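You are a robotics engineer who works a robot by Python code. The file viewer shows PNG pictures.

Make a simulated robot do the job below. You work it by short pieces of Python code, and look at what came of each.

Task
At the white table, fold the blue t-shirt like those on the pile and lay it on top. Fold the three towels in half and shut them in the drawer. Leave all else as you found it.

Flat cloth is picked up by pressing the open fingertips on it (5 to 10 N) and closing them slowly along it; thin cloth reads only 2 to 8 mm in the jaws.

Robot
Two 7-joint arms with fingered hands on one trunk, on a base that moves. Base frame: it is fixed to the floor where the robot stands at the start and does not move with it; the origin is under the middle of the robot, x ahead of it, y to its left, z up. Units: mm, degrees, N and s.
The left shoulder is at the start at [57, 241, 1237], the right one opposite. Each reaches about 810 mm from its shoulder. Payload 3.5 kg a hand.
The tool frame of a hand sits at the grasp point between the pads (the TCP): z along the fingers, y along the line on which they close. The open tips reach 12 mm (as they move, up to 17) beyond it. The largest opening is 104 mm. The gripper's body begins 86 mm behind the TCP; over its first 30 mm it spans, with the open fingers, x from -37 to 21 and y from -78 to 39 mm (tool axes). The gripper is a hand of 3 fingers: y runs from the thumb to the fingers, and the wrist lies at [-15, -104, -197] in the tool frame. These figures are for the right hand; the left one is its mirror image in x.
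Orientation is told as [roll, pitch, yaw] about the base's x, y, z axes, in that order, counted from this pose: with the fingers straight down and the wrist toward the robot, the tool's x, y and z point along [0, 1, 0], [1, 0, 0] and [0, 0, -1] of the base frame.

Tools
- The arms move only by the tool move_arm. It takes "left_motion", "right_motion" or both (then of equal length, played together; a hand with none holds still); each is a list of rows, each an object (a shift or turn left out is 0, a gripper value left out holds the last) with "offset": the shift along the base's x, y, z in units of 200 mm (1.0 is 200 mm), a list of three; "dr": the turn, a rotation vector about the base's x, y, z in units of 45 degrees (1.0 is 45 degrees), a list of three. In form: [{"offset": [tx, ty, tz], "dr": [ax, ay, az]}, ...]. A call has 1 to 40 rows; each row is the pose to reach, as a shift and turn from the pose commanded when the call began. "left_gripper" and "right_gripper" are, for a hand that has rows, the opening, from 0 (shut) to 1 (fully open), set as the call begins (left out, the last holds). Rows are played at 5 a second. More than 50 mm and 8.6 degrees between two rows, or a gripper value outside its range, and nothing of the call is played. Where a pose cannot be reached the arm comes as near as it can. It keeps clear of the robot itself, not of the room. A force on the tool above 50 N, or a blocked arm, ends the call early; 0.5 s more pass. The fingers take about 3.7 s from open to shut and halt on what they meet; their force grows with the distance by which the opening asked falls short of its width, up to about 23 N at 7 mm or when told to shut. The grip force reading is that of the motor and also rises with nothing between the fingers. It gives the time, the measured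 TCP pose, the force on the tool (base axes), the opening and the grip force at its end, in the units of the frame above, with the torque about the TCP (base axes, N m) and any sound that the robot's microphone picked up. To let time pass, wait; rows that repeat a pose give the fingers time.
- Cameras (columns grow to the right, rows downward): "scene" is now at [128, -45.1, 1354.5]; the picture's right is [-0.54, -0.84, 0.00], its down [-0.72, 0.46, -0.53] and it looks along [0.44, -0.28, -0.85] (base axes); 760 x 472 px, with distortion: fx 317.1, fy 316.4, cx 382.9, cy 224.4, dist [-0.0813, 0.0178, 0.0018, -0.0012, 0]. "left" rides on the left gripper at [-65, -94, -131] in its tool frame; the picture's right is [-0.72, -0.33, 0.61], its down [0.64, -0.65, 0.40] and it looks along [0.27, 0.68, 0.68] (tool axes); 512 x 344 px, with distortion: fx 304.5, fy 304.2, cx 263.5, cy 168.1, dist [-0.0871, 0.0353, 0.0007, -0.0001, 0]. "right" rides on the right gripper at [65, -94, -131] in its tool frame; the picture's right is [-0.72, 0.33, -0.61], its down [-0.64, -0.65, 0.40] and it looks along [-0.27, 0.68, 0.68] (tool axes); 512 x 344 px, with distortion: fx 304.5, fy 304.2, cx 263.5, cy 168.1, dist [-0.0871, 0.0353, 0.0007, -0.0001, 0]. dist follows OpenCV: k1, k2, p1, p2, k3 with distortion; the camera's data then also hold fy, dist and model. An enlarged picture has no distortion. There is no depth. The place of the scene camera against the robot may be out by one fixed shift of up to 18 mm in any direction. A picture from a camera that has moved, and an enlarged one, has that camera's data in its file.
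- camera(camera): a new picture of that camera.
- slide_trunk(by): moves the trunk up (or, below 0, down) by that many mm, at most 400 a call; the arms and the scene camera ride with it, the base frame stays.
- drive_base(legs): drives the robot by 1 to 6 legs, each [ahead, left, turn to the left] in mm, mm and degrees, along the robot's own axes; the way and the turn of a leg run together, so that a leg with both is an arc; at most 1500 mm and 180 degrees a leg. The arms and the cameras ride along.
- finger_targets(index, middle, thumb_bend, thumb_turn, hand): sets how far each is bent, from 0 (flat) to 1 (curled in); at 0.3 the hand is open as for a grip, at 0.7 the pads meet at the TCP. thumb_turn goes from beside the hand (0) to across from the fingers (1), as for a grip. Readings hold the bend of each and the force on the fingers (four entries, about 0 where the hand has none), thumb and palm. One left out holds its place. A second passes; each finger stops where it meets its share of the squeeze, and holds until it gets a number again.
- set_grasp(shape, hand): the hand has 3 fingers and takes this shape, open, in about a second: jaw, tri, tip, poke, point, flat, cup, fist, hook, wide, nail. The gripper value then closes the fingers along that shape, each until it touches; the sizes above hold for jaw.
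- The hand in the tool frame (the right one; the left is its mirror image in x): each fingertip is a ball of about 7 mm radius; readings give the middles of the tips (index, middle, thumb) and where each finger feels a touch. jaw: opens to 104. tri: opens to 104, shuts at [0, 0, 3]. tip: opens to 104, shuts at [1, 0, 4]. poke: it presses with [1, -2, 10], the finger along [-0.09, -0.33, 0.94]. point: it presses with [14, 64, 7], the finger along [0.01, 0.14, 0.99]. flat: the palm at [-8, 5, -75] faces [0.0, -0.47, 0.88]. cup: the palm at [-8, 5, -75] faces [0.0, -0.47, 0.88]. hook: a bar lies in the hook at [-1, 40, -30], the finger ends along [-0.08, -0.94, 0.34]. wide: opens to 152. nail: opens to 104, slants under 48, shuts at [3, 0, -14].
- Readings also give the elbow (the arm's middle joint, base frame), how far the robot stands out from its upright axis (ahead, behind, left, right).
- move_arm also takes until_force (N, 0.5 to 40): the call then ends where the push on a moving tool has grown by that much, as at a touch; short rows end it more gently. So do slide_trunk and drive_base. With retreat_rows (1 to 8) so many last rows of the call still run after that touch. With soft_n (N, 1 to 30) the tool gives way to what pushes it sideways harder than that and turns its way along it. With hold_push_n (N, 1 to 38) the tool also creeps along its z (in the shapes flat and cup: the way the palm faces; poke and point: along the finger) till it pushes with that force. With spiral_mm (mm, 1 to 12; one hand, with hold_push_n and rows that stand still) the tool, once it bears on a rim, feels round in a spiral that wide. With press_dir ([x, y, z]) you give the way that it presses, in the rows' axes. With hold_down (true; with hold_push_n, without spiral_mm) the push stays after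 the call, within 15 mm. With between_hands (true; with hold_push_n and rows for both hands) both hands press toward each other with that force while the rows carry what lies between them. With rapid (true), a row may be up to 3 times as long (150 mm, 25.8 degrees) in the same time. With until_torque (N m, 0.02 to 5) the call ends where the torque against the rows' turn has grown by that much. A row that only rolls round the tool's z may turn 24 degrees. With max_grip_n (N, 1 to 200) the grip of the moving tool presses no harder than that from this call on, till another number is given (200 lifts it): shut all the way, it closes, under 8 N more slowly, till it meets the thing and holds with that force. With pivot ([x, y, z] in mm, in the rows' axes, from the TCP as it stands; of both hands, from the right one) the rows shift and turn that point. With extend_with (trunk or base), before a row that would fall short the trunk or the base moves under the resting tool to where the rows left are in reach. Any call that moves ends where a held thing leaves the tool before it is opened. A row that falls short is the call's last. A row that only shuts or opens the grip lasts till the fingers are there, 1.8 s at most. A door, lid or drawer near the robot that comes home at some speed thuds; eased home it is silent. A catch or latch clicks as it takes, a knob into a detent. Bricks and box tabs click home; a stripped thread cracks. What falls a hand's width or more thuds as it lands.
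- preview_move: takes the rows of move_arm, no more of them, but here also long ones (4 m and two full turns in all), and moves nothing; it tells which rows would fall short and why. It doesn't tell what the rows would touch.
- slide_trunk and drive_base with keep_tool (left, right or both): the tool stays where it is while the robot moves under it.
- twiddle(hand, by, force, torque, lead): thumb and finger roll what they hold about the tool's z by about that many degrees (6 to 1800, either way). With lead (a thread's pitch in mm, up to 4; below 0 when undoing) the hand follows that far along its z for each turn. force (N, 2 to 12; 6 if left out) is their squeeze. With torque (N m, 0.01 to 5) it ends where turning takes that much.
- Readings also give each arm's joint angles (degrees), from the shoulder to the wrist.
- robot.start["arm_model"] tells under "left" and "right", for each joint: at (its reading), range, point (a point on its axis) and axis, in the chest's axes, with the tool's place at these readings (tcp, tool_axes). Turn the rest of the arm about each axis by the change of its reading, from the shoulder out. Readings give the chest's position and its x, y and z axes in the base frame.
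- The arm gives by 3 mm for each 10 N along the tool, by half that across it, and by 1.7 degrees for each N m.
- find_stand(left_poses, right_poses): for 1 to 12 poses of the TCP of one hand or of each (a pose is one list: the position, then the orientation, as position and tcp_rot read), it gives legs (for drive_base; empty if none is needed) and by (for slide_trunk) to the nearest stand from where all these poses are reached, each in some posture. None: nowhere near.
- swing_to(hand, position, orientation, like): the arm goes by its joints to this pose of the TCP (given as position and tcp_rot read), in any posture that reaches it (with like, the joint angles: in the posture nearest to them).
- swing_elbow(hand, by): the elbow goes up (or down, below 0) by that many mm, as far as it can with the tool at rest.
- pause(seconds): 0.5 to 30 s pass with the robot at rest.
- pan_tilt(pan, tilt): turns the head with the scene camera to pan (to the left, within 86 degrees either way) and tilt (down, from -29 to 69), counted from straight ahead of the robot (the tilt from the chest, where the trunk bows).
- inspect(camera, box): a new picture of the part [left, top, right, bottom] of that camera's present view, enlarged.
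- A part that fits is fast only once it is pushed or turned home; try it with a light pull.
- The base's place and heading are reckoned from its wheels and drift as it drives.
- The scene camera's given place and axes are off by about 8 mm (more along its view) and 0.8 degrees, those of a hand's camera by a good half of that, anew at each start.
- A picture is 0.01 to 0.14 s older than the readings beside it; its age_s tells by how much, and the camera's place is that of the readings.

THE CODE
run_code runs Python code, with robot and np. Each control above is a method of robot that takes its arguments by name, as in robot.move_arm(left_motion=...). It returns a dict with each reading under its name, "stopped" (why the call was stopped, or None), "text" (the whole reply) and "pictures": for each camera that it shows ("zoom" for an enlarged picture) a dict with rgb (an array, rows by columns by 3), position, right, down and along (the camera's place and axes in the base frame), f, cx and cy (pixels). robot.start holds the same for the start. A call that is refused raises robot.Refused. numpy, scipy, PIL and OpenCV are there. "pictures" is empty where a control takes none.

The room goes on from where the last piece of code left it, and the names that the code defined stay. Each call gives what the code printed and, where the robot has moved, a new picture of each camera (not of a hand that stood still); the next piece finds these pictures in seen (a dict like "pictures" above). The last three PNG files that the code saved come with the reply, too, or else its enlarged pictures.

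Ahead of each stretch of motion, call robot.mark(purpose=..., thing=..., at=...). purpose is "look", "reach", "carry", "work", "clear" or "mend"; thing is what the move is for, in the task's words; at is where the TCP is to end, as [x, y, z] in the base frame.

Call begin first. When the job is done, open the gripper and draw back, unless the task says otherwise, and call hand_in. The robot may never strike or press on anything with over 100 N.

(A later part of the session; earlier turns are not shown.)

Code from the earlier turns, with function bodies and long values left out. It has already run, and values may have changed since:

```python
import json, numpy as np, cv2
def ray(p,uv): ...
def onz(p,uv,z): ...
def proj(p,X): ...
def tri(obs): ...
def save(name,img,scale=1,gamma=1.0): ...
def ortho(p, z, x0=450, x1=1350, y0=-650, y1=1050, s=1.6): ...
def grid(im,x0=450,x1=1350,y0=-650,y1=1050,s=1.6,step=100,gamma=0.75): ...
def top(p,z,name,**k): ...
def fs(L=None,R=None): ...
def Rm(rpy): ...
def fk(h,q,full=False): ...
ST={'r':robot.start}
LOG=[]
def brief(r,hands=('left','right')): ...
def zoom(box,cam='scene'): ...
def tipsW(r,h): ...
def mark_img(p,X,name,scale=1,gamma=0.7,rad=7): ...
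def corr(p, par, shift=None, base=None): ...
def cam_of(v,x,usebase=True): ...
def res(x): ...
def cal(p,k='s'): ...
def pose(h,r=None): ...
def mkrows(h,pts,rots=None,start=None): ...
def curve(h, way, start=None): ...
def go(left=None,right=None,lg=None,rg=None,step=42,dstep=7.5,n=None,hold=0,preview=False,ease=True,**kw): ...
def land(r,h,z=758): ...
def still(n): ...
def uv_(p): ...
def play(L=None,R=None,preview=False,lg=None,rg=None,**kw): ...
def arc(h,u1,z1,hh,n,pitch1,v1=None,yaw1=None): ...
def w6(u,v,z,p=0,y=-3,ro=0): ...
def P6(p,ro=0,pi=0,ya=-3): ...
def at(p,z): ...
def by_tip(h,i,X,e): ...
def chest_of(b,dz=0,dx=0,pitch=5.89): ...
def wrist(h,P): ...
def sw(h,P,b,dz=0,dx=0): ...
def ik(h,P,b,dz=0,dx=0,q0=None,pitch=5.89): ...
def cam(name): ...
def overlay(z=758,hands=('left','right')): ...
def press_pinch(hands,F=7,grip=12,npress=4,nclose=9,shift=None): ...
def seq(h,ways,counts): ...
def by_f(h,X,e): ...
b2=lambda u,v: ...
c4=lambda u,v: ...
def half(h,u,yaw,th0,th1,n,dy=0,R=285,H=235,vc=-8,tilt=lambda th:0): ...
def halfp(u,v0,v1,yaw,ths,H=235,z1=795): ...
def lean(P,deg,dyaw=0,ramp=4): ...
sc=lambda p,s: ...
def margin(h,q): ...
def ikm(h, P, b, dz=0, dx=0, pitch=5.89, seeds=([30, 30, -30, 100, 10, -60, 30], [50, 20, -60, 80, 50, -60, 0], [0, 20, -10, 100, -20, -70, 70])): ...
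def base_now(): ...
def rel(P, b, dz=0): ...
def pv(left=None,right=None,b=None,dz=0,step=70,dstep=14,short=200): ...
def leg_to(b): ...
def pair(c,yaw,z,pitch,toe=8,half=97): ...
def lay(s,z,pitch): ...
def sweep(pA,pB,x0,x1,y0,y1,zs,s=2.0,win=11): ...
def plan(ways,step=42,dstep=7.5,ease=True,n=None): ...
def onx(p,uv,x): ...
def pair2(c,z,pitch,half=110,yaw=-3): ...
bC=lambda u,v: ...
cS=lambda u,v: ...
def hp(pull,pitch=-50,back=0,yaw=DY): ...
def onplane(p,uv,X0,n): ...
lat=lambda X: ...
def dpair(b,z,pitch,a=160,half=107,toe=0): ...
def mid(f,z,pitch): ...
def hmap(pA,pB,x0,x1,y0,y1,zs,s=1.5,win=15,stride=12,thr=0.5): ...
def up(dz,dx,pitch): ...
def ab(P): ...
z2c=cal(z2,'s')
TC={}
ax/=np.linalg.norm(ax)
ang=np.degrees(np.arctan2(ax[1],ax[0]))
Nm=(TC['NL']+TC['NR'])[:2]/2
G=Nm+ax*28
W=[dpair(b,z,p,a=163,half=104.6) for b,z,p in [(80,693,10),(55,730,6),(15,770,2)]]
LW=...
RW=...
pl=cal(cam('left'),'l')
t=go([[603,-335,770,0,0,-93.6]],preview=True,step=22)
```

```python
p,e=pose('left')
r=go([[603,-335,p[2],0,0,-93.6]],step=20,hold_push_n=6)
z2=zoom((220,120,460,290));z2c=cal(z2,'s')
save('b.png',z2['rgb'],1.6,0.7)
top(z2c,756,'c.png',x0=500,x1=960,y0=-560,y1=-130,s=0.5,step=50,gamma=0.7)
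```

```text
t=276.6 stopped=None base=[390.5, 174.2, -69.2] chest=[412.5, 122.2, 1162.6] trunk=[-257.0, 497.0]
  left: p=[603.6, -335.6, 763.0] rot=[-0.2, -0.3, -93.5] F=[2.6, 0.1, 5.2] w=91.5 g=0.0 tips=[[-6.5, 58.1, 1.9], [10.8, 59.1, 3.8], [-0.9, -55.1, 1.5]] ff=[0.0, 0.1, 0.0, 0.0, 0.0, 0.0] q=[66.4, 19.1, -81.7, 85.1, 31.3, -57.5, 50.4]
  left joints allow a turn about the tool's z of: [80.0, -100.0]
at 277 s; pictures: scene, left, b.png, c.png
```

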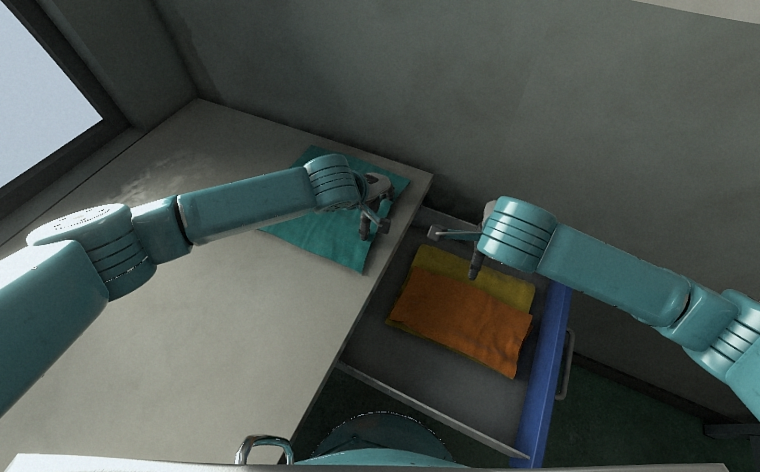

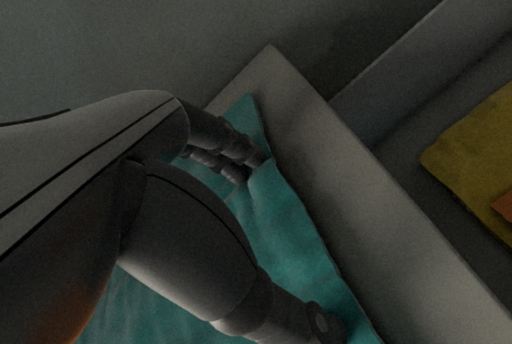

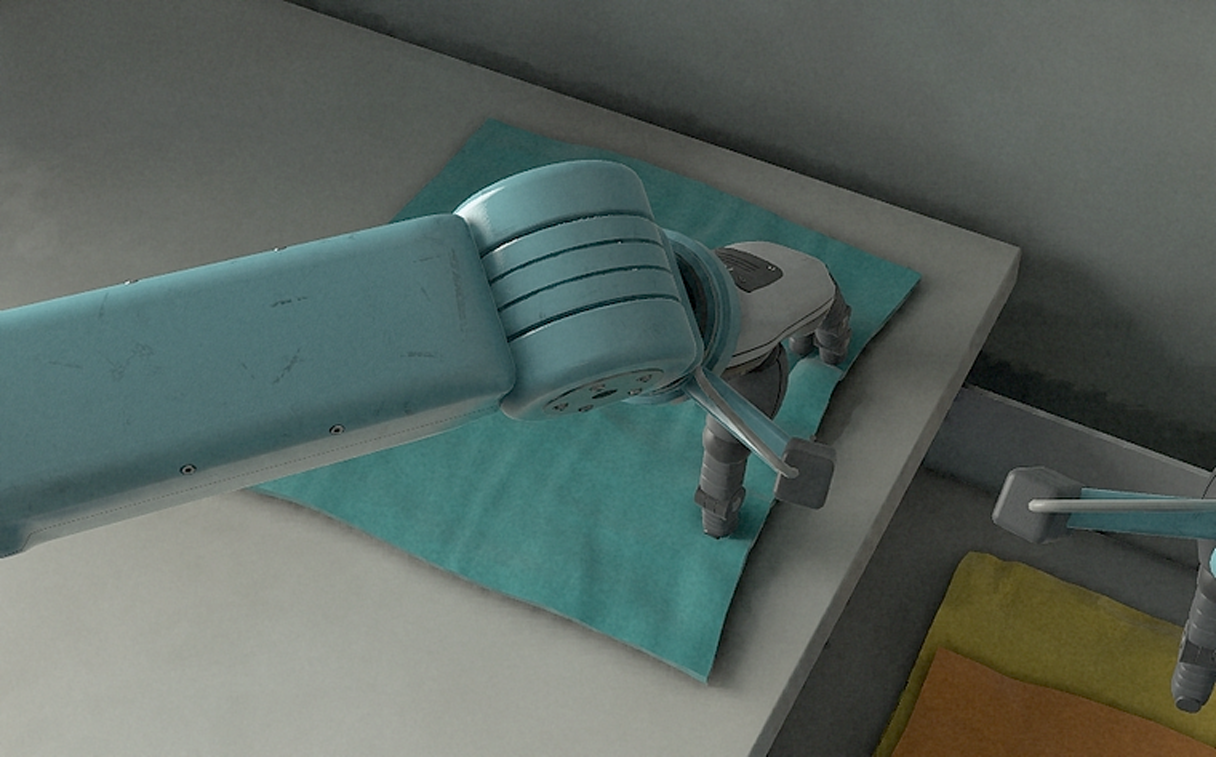

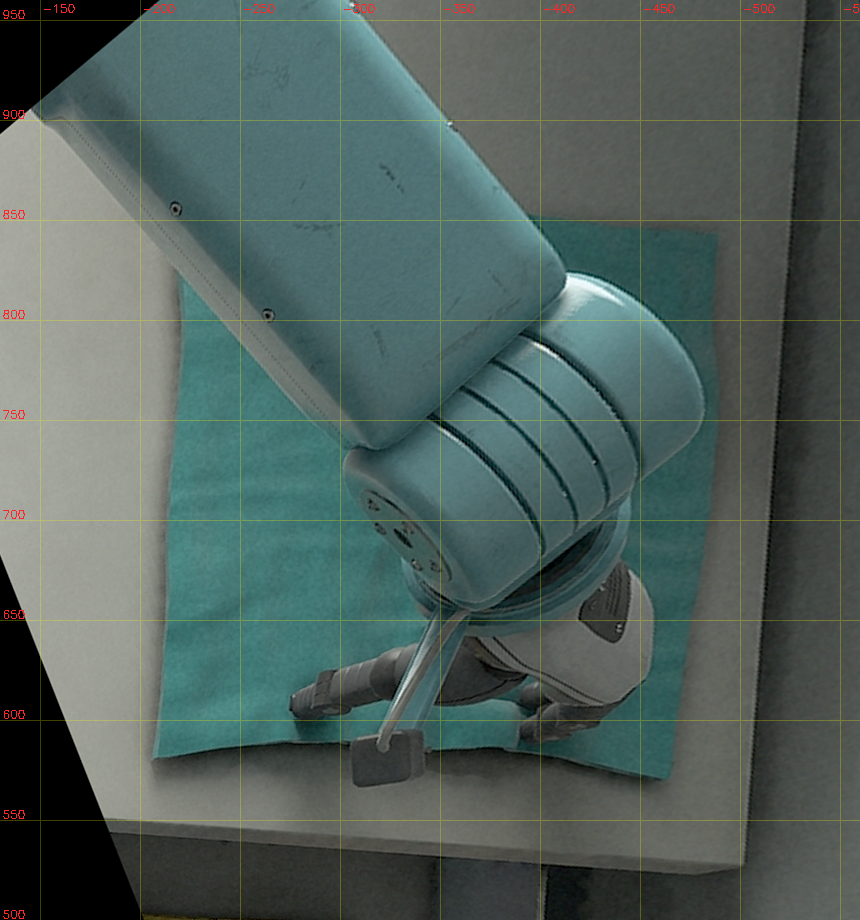

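```python
LW=[[606,-336,782,0,0,-93.8],[710,-346,795,0,0,-94.2],[816,-357,786,0,0,-94.5],[825,-358,770,0,0,-94.5]]
RW=[[400,-317,804,0,0,-93.8],[500,-332,800,0,0,-94.2],[609,-341,787,0,0,-94.5],[618,-342,770,0,0,-94.5]]
t=go(LW,RW,preview=True,step=36)
if 'every row' in t:
    robot.mark(purpose='reach',thing='teal towel',at=[825.,-358.,770.])
    r=go(LW,RW,lg=1,rg=1,step=36)
    z2=zoom((220,120,460,290));z2c=cal(z2,'s')
    top(z2c,756,'c.png',x0=500,x1=960,y0=-560,y1=-130,s=0.5,step=50,gamma=0.7)
    pl=cal(cam('left'),'l');pr=cal(cam('right'),'r')
    top(pl,756,'a.png',x0=500,x1=960,y0=-560,y1=-130,s=0.5,step=50,gamma=0.6)
    top(pr,756,'b.png',x0=500,x1=960,y0=-560,y1=-130,s=0.5,step=50,gamma=0.7)
```

```text
9 rows: every row is in reach
left fingertips at the last pose, as now bent (base frame): [[814.0, -414.0, 765.0], [831.0, -417.0, 763.0], [829.0, -302.0, 766.0]]
right fingertips at the last pose, as now bent (base frame): [[620.0, -400.0, 767.0], [603.0, -399.0, 766.0], [623.0, -282.0, 768.0]]
t=280.9 stopped=None base=[390.5, 174.2, -69.2] chest=[412.5, 122.0, 1162.9] trunk=[-257.0, 497.0]
  left: p=[824.7, -356.2, 766.8] rot=[-0.2, 0.6, -94.6] F=[0.4, 1.3, 0.4] w=95.7 g=0.0 tips=[[-6.5, 58.1, 1.9], [10.8, 59.1, 3.8], [-0.6, -60.0, 1.3]] ff=[0.0, 0.0, 0.0, 0.0, 0.1, 0.0] q=[71.6, 32.6, -77.5, 62.0, 67.6, -40.2, 5.4]
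  right: p=[617.7, -342.2, 770.2] rot=[-0.3, 0.2, -94.6] F=[0.2, 0.1, 0.3] w=100.8 g=0.0 tips=[[5.7, 58.5, 2.7], [-10.9, 57.8, 3.7], [0.0, -60.3, 2.3]] ff=[0.1, 0.0, 0.0, 0.1, 0.1, 0.0] q=[64.5, -5.6, -75.8, 62.8, 14.6, -88.7, 91.1]
  left joints allow a turn about the tool's z of: [30.0, -100.0] | right joints allow a turn about the tool's z of: [30.0, -120.0]
at 282 s; pictures: scene, right, left, c.png, a.png, b.png
```

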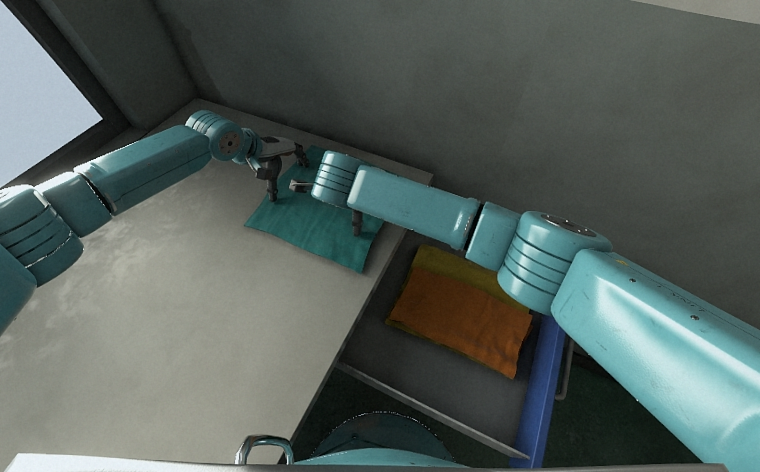

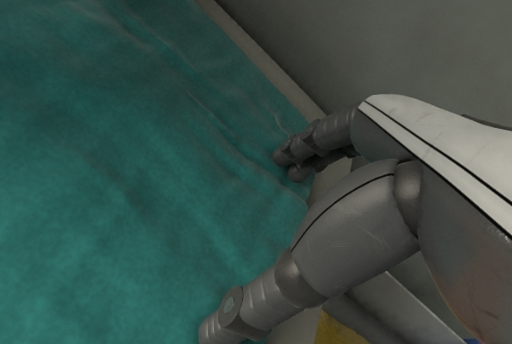

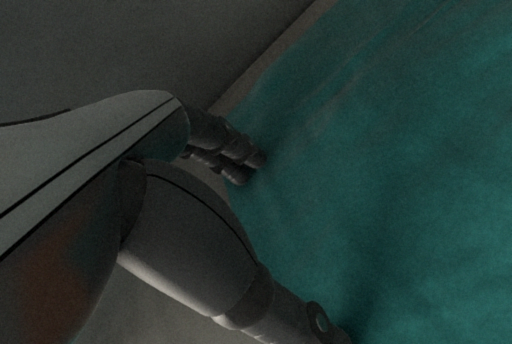

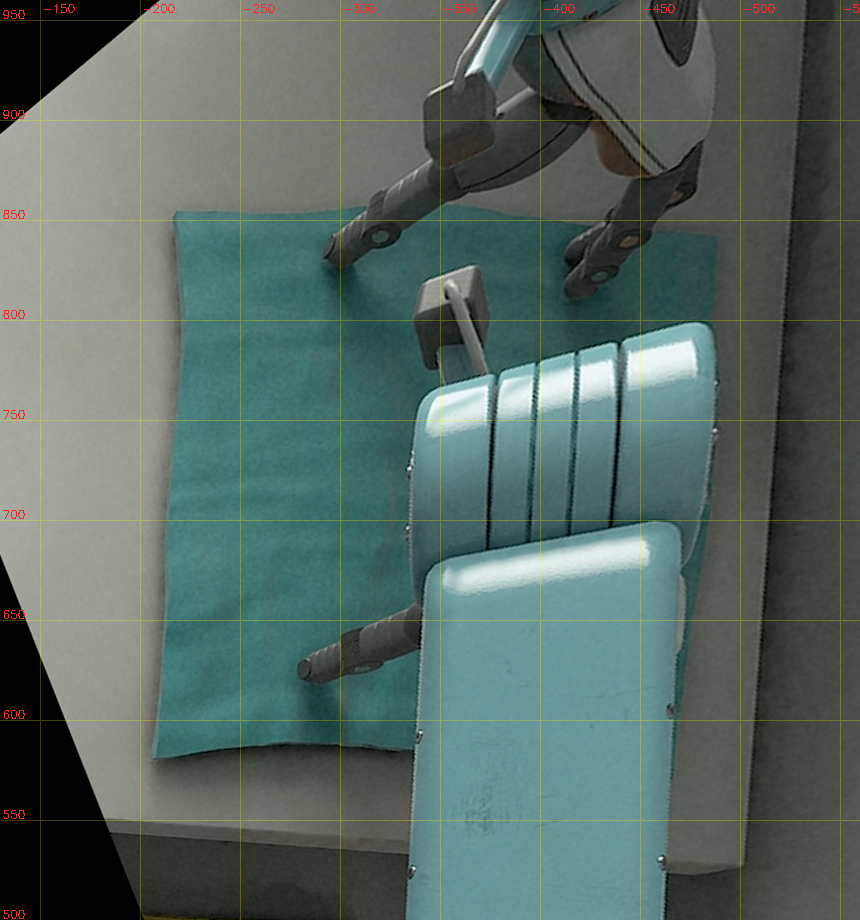

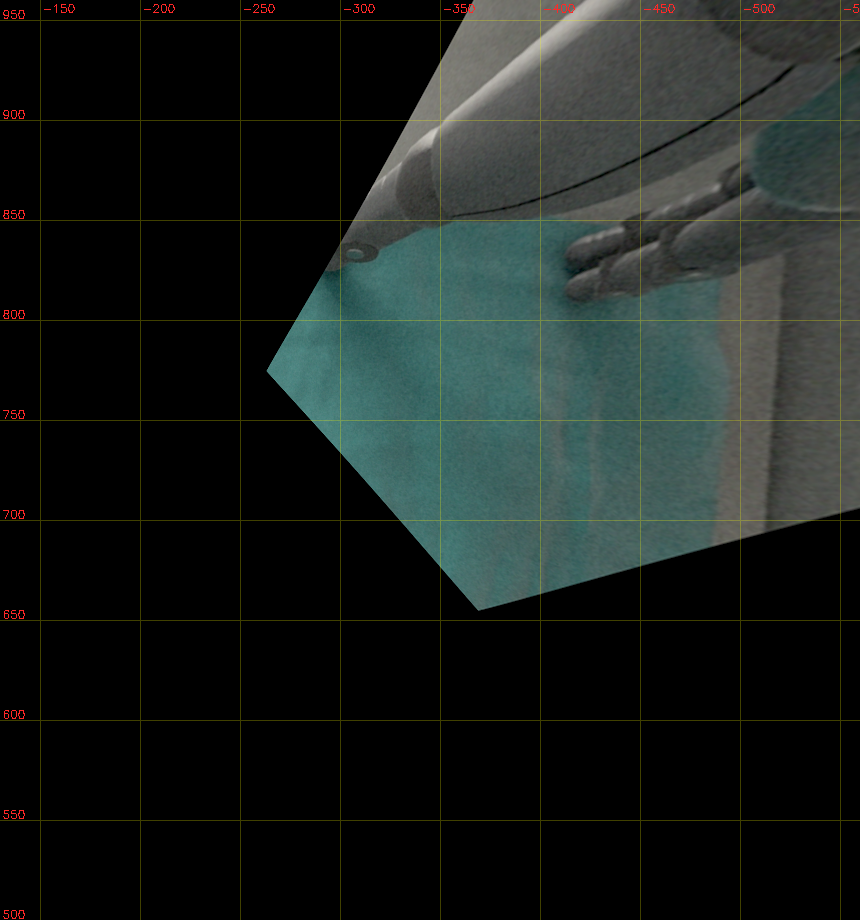

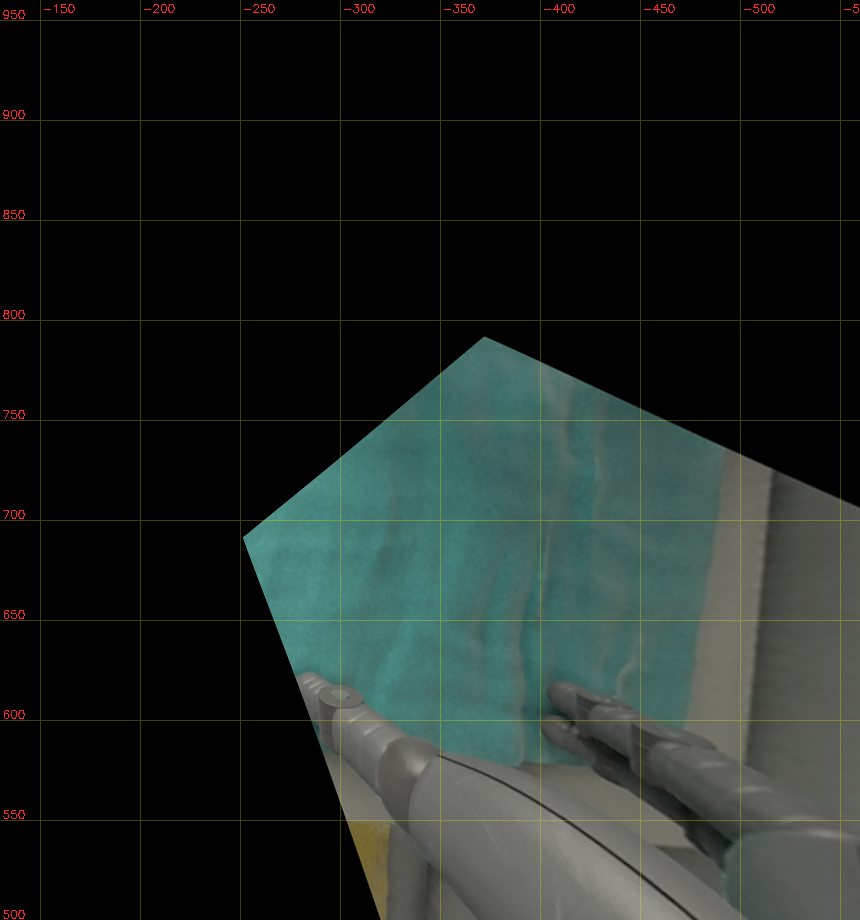

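```python
robot.mark(purpose='work',thing='teal towel',at=[825.,-357.,764.])
r=press_pinch(['left','right'],F=7,grip=15,npress=5,nclose=6)
```

```text
t=282.9 stopped=None base=[390.5, 174.2, -69.2] chest=[412.0, 123.0, 1163.1] trunk=[-257.0, 497.0]
  left: p=[824.3, -357.8, 763.3] rot=[0.0, -0.1, -94.6] F=[0.6, 1.6, 5.6] w=95.4 g=0.1 tips=[[-6.5, 58.1, 1.9], [10.8, 59.1, 3.8], [0.3, -60.2, 1.3]] ff=[0.1, 0.0, 0.0, 0.0, 0.0, 0.1] q=[71.1, 32.1, -77.4, 61.1, 67.2, -39.0, 5.0]
  right: p=[618.4, -341.4, 763.2] rot=[-0.1, -0.3, -94.5] F=[-0.4, 0.6, 5.6] w=100.6 g=0.0 tips=[[5.7, 58.5, 2.7], [-11.2, 58.9, 4.6], [0.0, -60.3, 2.3]] ff=[0.1, 0.0, 0.0, 0.1, 0.1, 0.0] q=[63.9, -6.0, -76.2, 61.5, 13.6, -87.5, 91.6]
  left joints allow a turn about the tool's z of: [30.0, -90.0] | right joints allow a turn about the tool's z of: [30.0, -120.0]
t=289.1 stopped=None base=[390.5, 174.2, -69.2] chest=[411.7, 123.1, 1163.0] trunk=[-257.0, 497.0]
  left: p=[822.2, -357.4, 763.4] rot=[-0.2, 0.4, -94.7] F=[-1.1, 1.2, 7.7] w=0.0 g=15.2 tips=[[-2.1, 1.9, 3.7], [12.8, 1.1, 3.1], [0.6, -14.4, 2.1]] ff=[0.1, 0.0, 0.0, 0.0, 0.1, 0.1] q=[71.2, 31.8, -77.3, 60.9, 67.5, -39.7, 4.8]
  right: p=[619.0, -342.1, 765.0] rot=[0.1, 0.0, -94.5] F=[1.3, -0.7, 8.3] w=7.5 g=15.2 tips=[[6.3, 8.2, 2.5], [-10.8, 7.5, 3.3], [0.2, -14.0, 2.6]] ff=[0.1, 0.0, 0.1, 0.0, 0.0, 0.0] q=[64.0, -6.0, -75.8, 61.6, 13.8, -87.5, 91.2]
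  left joints allow a turn about the tool's z of: [30.0, -90.0] | right joints allow a turn about the tool's z of: [30.0, -120.0]
at 289 s; pictures: scene, right, left
```

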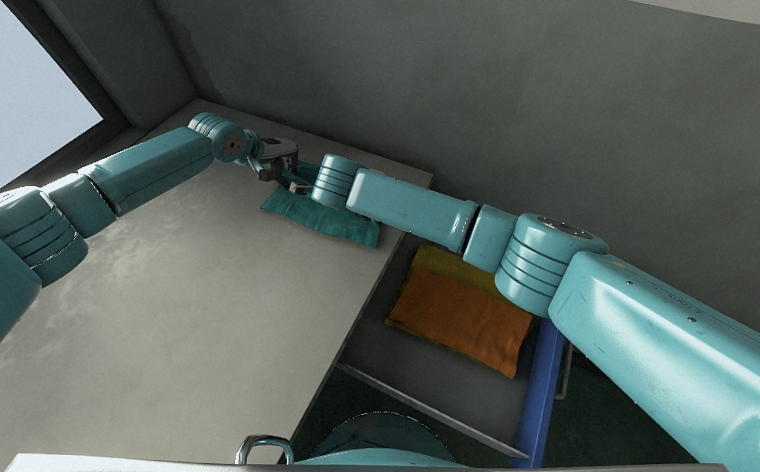

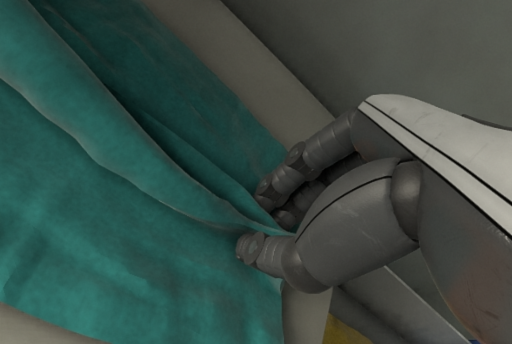

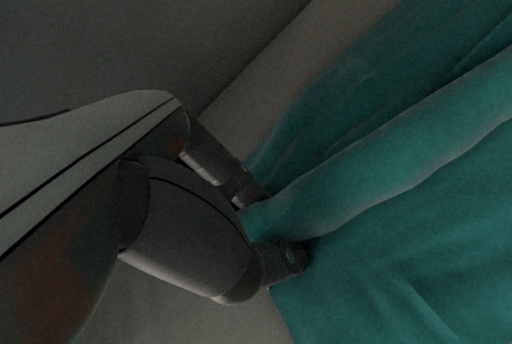

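```python
a=zoom((0,0,400,300),'right');save('a.png',a['rgb'],2,0.7)
b=zoom((150,0,512,300),'left');save('b.png',b['rgb'],2,0.6)
z2=zoom((220,120,420,270));save('c.png',z2['rgb'],1.6,0.7)
```

```text
at 289 s; pictures: a.png, b.png, c.png
```

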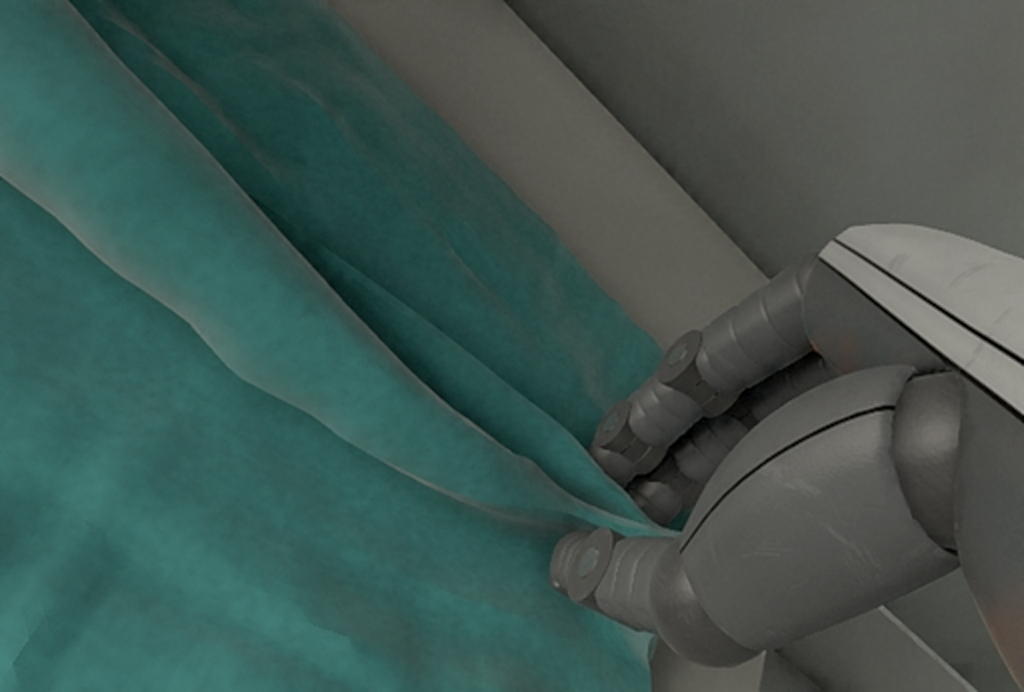

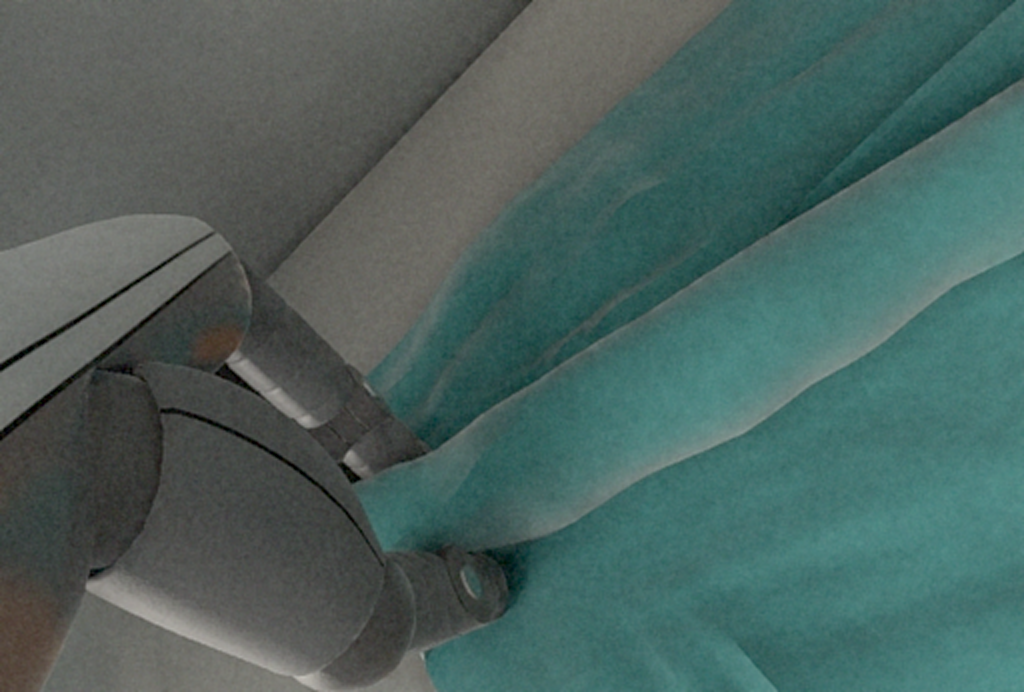

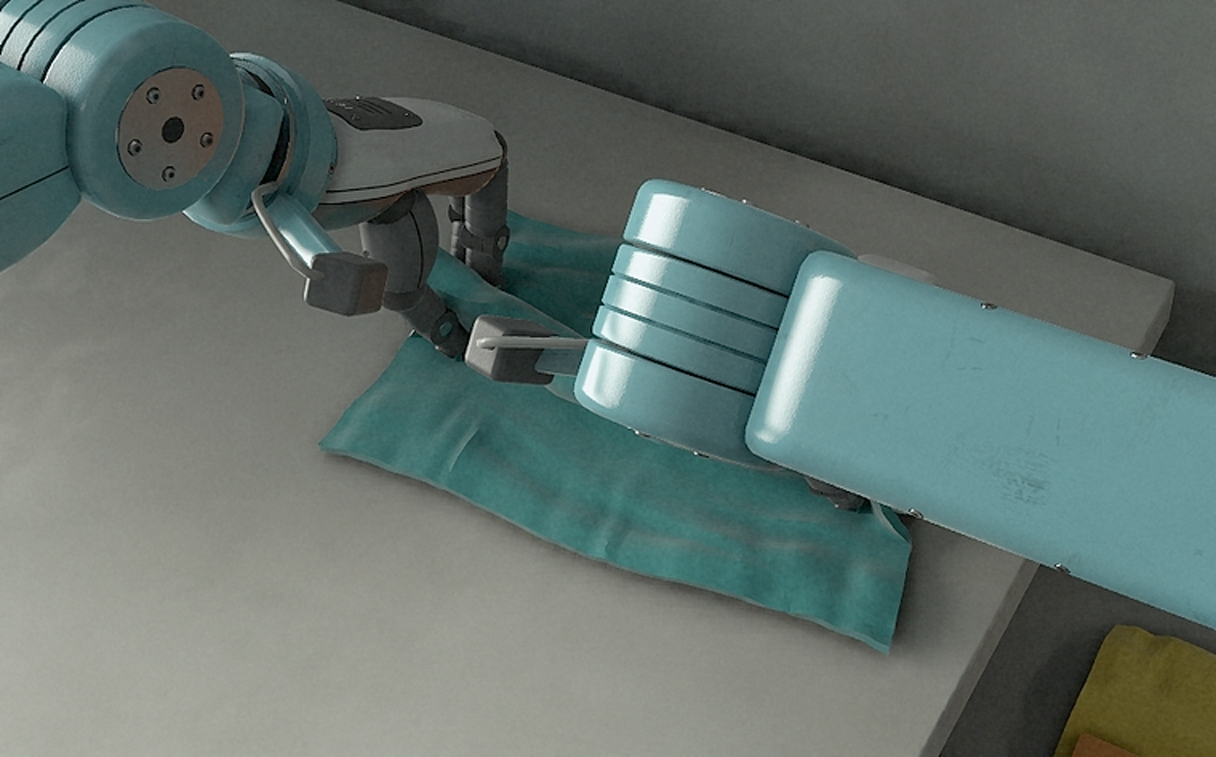

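```python
pL,eL=pose('left');pR,eR=pose('right')
H=np.linalg.norm((pL-pR)[:2])/2;print(H,ab((pL+pR)/2))
c=ab((pL+pR)/2)
LW=[np.r_[pL[:2],800,0,-1,-94.6],np.r_[pL[:2]+[-12,2],860,0,-5,-94.4]]
RW=[np.r_[pR[:2],800,0,-1,-94.5],np.r_[pR[:2]+[-12,2],860,0,-5,-94.4]]
for b,z,p,a in [(-106,893,-8,420),(-125,897,-8,290)]:
    l,r_=dpair(b,z,p,a=a,half=H);LW.append(l);RW.append(r_)
print(np.round(LW));print(np.round(RW))
t=go(LW,RW,preview=True,step=30)
W2=[dpair(b,z,p,a=a,half=H) for b,z,p,a in [(-142,848,-8,175),(-143,797,-7,163),(-118,762,-6,163),(-70,737,-4,163),(-10,704,0,163),(30,676,4,163)]]
print(pv(LW+[w[0] for w in W2],RW+[w[1] for w in W2]))
if 'every row' in t:
    robot.mark(purpose='carry',thing='teal towel',at=[float(v) for v in W2[-1][0][:3]])
    r=go(LW,RW,step=30)
    z2=zoom((280,130,520,310));save('c.png',z2['rgb'],1.6,0.7)
```

```text
101.88759738064297 [513.5 -93.5]
[[ 822. -357.  800.    0.   -1.  -95.]
 [ 810. -355.  860.    0.   -5.  -94.]
 [ 728. -363.  893.    0.   -8.  -94.]
 [ 597. -374.  897.    0.   -8.  -94.]]
[[ 619. -342.  800.    0.   -1.  -94.]
 [ 607. -340.  860.    0.   -5.  -94.]
 [ 525. -350.  893.    0.   -8.  -94.]
 [ 394. -361.  897.    0.   -8.  -94.]]
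12 rows: every row is in reach
left fingertips at the last pose, as now bent (base frame): [[598.0, -375.0, 889.0], [612.0, -375.0, 890.0], [602.0, -359.0, 888.0]]
right fingertips at the last pose, as now bent (base frame): [[398.0, -369.0, 891.0], [382.0, -367.0, 890.0], [394.0, -347.0, 889.0]]
[1, 2, 4, 6, 8, 9, 10, 11, 12, 13] every row is in reach
t=292.0 stopped=None base=[390.6, 174.2, -69.2] chest=[412.5, 121.8, 1162.6] trunk=[-257.0, 497.0]
  left: p=[599.4, -373.5, 892.3] rot=[0.2, -7.7, -93.6] F=[-0.5, 0.0, 0.5] w=0.0 g=14.9 tips=[[-2.1, 1.9, 3.7], [12.8, 1.1, 3.1], [0.7, -14.0, 2.6]] ff=[0.1, 0.0, 0.0, 0.1, 0.1, 0.0] q=[77.5, 19.6, -77.0, 92.5, 36.1, -65.1, 50.8]
  right: p=[393.2, -360.5, 893.3] rot=[-0.3, -8.0, -93.6] F=[0.9, -0.3, 0.0] w=5.6 g=14.9 tips=[[6.7, 8.3, 4.5], [-10.9, 7.8, 4.1], [0.4, -13.1, 1.8]] ff=[0.1, 0.0, 0.0, 0.0, 0.0, 0.0] q=[79.3, 41.8, -85.2, 124.0, 28.7, -102.1, 100.4]
  left joints allow a turn about the tool's z of: [100.0, -110.0] | right joints allow a turn about the tool's z of: [70.0, -260.0]
at 292 s; pictures: scene, right, left, c.png
```

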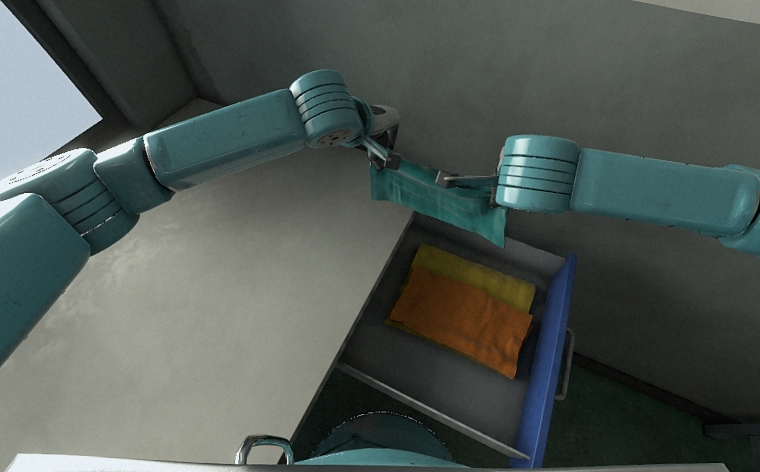

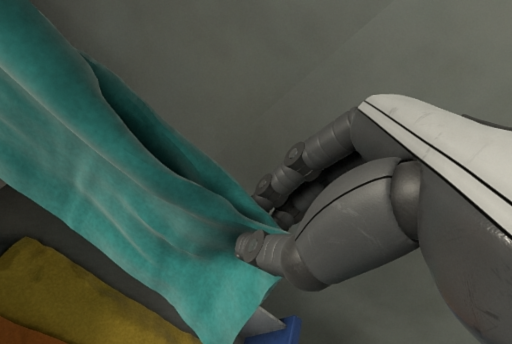

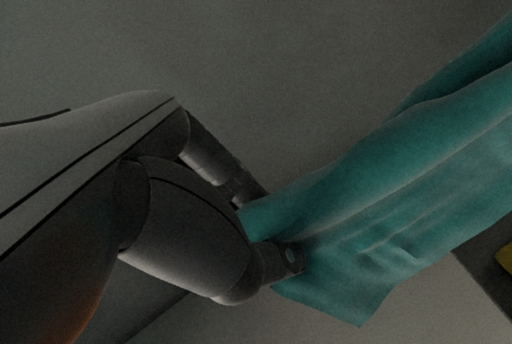

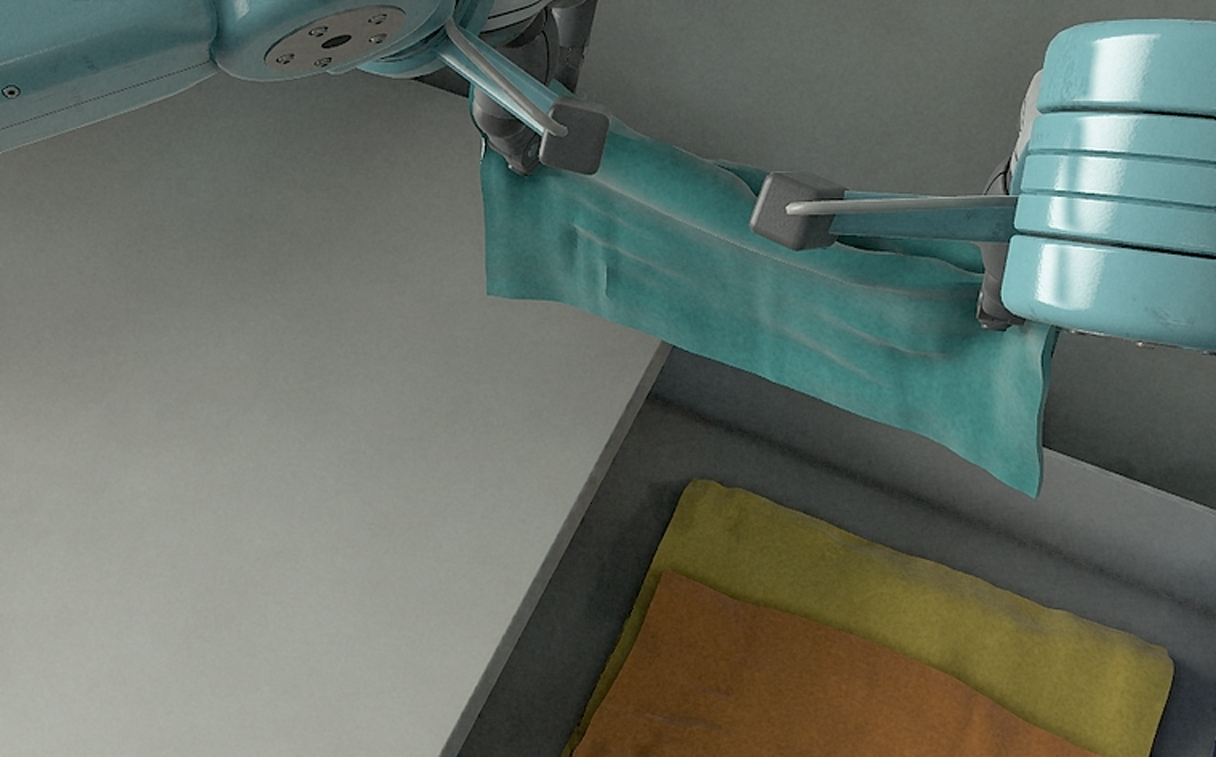

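```python
z2c=cal(z2,'s');pl=cal(cam('left'),'l');pr=cal(cam('right'),'r')
A=tri([(z2c,sc((488,294),1.6)),(pl,(361,326))]);print(A)
save('a.png',pr['rgb'],2,0.7)
try:
    B=tri([(z2c,sc((1035,496),1.6)),(pr,(214,360))]);print(B)
except Exception as e: print(e)
```

```text
(array([ 611.5, -336.5,  814.1]), [0.2, 0.2])
(array([ 356.2, -310.6,  823.8]), [2.2, 2.2])
at 294 s; pictures: a.png
```

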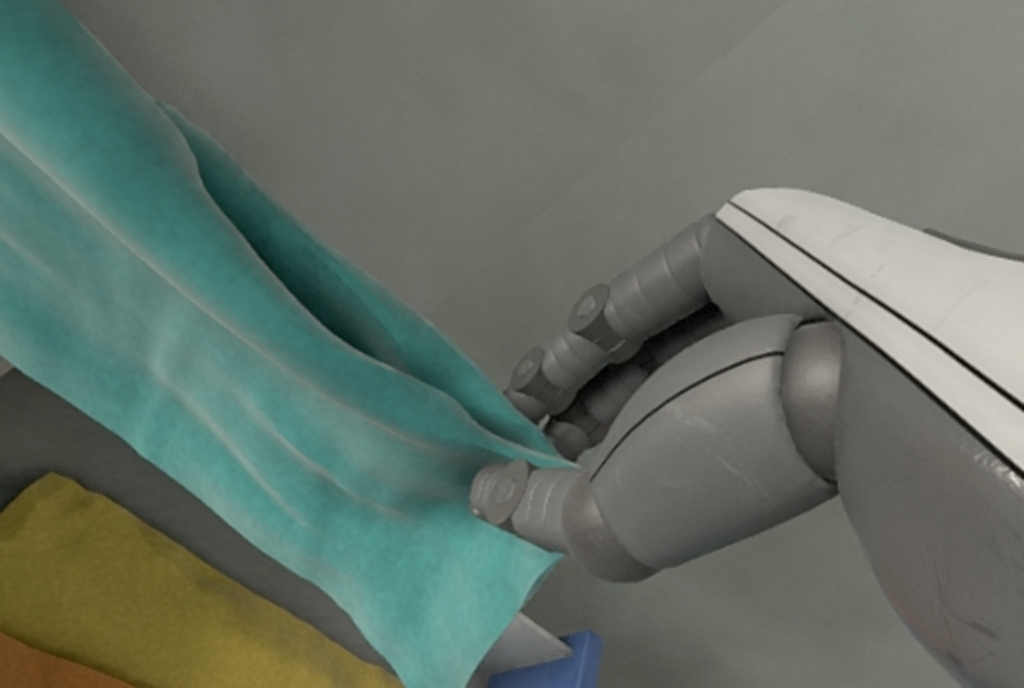

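```python
for i,r_ in list(enumerate(LOG))[-16:]:
    print(i,r_['clock'],ab((np.array(r_['left_position'])+np.array(r_['right_position']))/2),r_['left_position'][2],r_['left_tcp_rot'],list(r_['pictures']))
```

```text
79 244.3 [162.8  32.2] 650.7 [0.1, 3.8, -93.4] []
80 248.0 [163.1 -49.7] 771.4 [0.0, 0.0, -93.7] []
81 251.0 [502.5 -83.2] 800.1 [-0.1, -0.1, -92.8] []
82 252.2 [504.3 -82.9] 768.5 [0.4, 0.2, -92.3] []
83 253.7 [504.3 -83.8] 763.8 [0.4, -0.1, -92.3] []
84 257.3 [504.  -83.5] 764.2 [0.2, 0.0, -92.3] []
85 259.2 [443.1 -86.9] 900.2 [-0.3, -7.6, -92.4] []
86 266.0 [163.1  29.7] 664.3 [0.1, 3.8, -93.4] []
87 268.0 [163.   83.8] 673.0 [0.2, 11.9, -93.7] []
88 271.5 [437.7 -79.8] 770.0 [-0.2, 0.2, -99.6] []
89 272.8 [437.4 -80. ] 763.7 [0.0, -0.1, -99.6] []
90 276.6 [287.9 -82.6] 763.0 [-0.2, -0.3, -93.5] []
91 280.9 [514.  -92.9] 766.8 [-0.2, 0.6, -94.6] []
92 282.9 [514.2 -93.3] 763.3 [0.0, -0.1, -94.6] []
93 289.1 [513.5 -93.5] 763.4 [-0.2, 0.4, -94.7] []
94 292.0 [ 290.7 -124.8] 892.3 [0.2, -7.7, -93.6] []
at 294 s; pictures: none, as the robot has not moved
```

```python
a=zoom((470,170,530,260));save('a.png',a['rgb'],1.6,0.7)
b=zoom((350,130,420,215));save('b.png',b['rgb'],1.6,0.7)
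ac=cal(a,'s');bc=cal(b,'s')
```

```text
at 294 s; pictures: a.png, b.png
```

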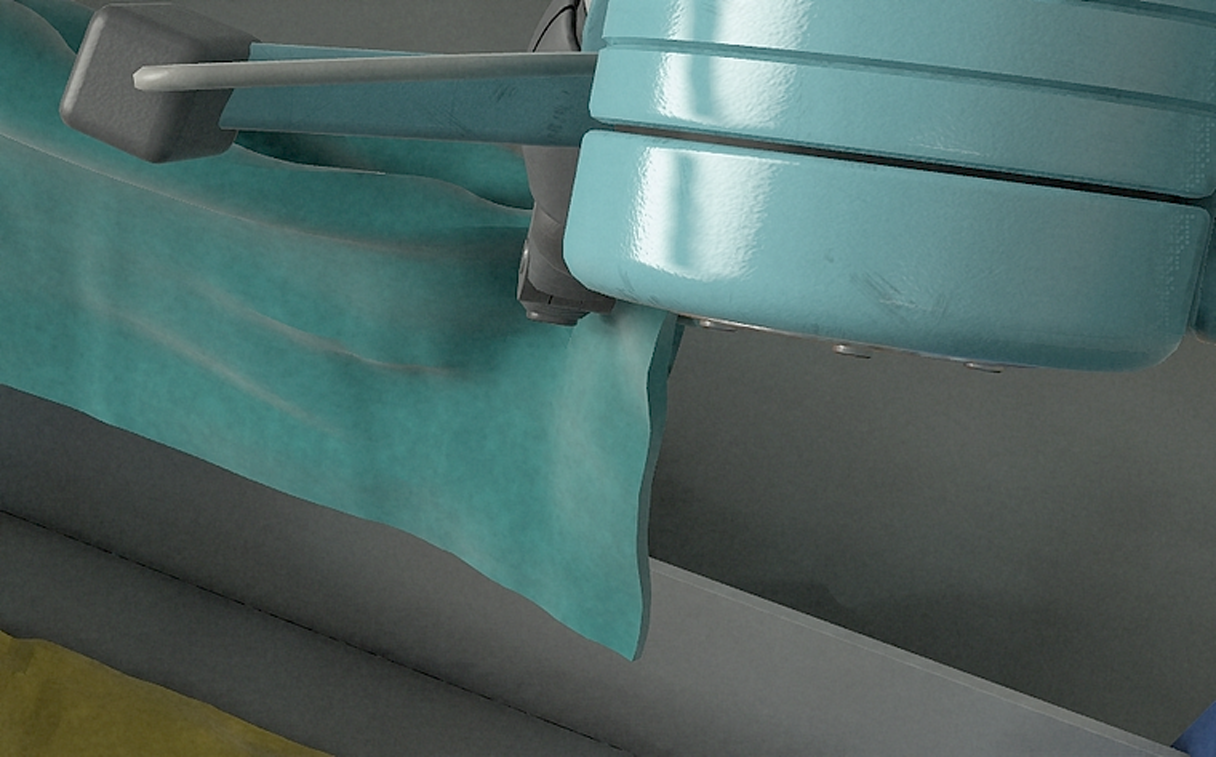

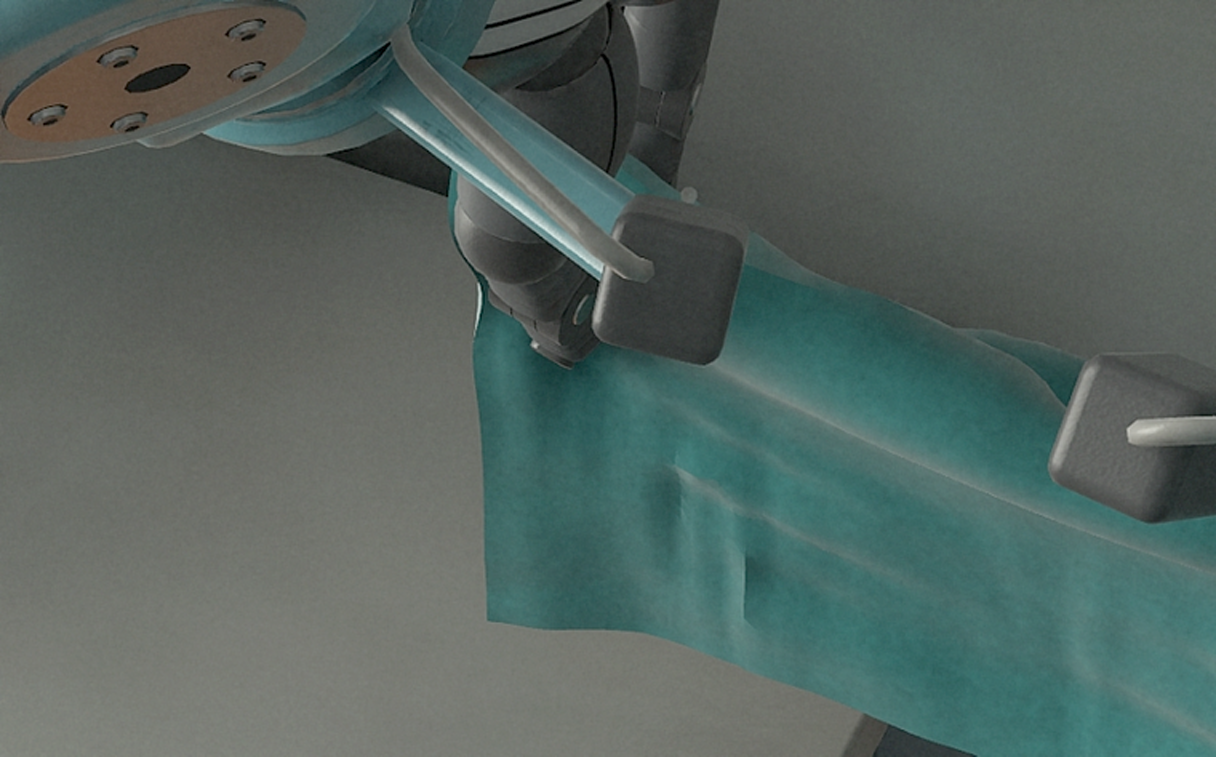

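```python
from scipy.interpolate import interp1d
E=np.array([(488,294),(560,303),(670,346),(800,393),(920,436),(1035,496)],float)
ts=np.linspace(0,5,300);Ed=interp1d(np.arange(6),E,axis=0)(ts)
for p,pts in((pr,[(0,179),(50,210),(100,245),(150,287),(170,305),(200,340)]),(pl,[(361,326),(390,291),(440,258),(480,236),(511,217)])):
    for uv in pts:
        best=min((tri([(z2c,sc(tuple(e),1.6)),(p,uv)]) for e in Ed[::2]),key=lambda x:x[1][0])
        print(uv,best,ab(best[0])-[0,-124.8],round(best[0][2]-893))
```

```text
(0, 179) (array([ 524.1, -351. ,  797.7]), [0.1, 0.1]) [317.4  17.7] -95
(50, 210) (array([ 491.7, -353.7,  791.2]), [0.2, 0.2]) [285.3  13. ] -102
(100, 245) (array([ 451.9, -350.5,  792.2]), [0.3, 0.3]) [245.4  13.7] -101
(150, 287) (array([ 412.5, -334.7,  811. ]), [0.2, 0.2]) [205.  27.] -82
(170, 305) (array([ 396.8, -328.8,  816. ]), [0.2, 0.2]) [189.   31.9] -77
(200, 340) (array([ 374.4, -314.2,  828.3]), [0.1, 0.1]) [165.7  45. ] -65
(361, 326) (array([ 611.5, -336.5,  814.1]), [0.2, 0.2]) [403.8  37.7] -79
(390, 291) (array([ 583.6, -343.5,  813. ]), [0.2, 0.2]) [376.4  28.9] -80
(440, 258) (array([ 547. , -340.1,  815.6]), [0.2, 0.2]) [339.6  30. ] -77
(480, 236) (array([ 522.5, -334.9,  819.4]), [0.0, 0.0]) [314.8  33.7] -74
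(511, 217) (array([ 505.2, -331.3,  823.2]), [0.3, 0.3]) [297.4  36.2] -70
at 294 s; pictures: none, as the robot has not moved
```

```python
W2=[dpair(b,z,p,a=a,half=H) for b,z,p,a in [(-142,852,-8,175),(-143,797,-7,163),(-118,762,-6,163),(-70,737,-4,163),(-10,704,0,163),(30,676,4,163)]]
LW=[w[0] for w in W2];RW=[w[1] for w in W2]
out=plan({'left':LW,'right':RW},step=8,dstep=7.5,ease=False)
N=len(out['left']);print(N)
# quicker through the air, slow while the cloth lies down
idx=[];s=0
while True:
    zz=out['left'][min(int(s),N-1),2]
    s+=2.0 if not idx else (3.4 if zz>800 else (2.2 if zz>750 else 1.7))
    if s>=N-1: idx.append(N-1);break
    idx.append(s)
f=lambda P:np.array([[np.interp(i,np.arange(N),P[:,k]) for k in range(6)] for i in idx])
L=f(out['left']);R=f(out['right']);print(len(L));print(np.round(L[:,:3]))
t=play(L,R,preview=True)
if 'every row' in t:
    r=play(L,R)
    z=zoom((380,220,560,400));save('a.png',z['rgb'],1.5,0.7)
```

```text
50
22
[[ 567. -376.  890.]
 [ 535. -379.  884.]
 [ 509. -381.  874.]
 [ 491. -383.  862.]
 [ 479. -383.  848.]
 [ 472. -384.  821.]
 [ 469. -383.  794.]
 [ 470. -375.  778.]
 [ 471. -362.  765.]
 [ 472. -348.  755.]
 [ 473. -333.  747.]
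 [ 473. -320.  742.]
 [ 474. -308.  735.]
 [ 475. -296.  729.]
 [ 476. -284.  723.]
 [ 476. -272.  716.]
 [ 477. -260.  710.]
 [ 478. -249.  703.]
 [ 479. -238.  696.]
 [ 479. -227.  688.]
 [ 480. -216.  680.]
 [ 480. -211.  676.]]
every row is in reach
left fingertips at the last pose, as now bent (base frame): [[479.0, -212.0, 673.0], [493.0, -212.0, 674.0], [483.0, -196.0, 675.0]]
right fingertips at the last pose, as now bent (base frame): [[283.0, -206.0, 671.0], [266.0, -204.0, 670.0], [279.0, -185.0, 675.0]]
t=298.4 stopped=None base=[390.5, 174.2, -69.2] chest=[412.5, 122.1, 1163.2] trunk=[-257.0, 497.0]
  left: p=[480.5, -210.2, 676.4] rot=[0.0, 4.0, -93.5] F=[0.2, -0.2, 0.6] w=0.0 g=14.9 tips=[[-4.5, 1.8, 4.3], [12.8, 1.1, 3.1], [0.8, -15.2, 2.6]] ff=[0.1, 0.0, 0.1, 0.0, 0.1, 0.1] q=[52.8, 10.6, -93.3, 92.9, 11.9, -68.8, 70.8]
  right: p=[276.4, -197.8, 675.3] rot=[-0.1, 4.1, -93.7] F=[0.0, -0.1, 0.5] w=5.4 g=15.7 tips=[[7.1, 6.6, 2.6], [-10.3, 6.2, 5.0], [0.9, -14.0, 3.5]] ff=[0.0, 0.0, 0.0, 0.1, 0.0, 0.0] q=[46.5, 54.4, -101.8, 126.0, -1.4, -84.5, 118.5]
  left joints allow a turn about the tool's z of: [50.0, -70.0] | right joints allow a turn about the tool's z of: [70.0, -100.0]
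at 298 s; pictures: scene, right, left, a.png
```

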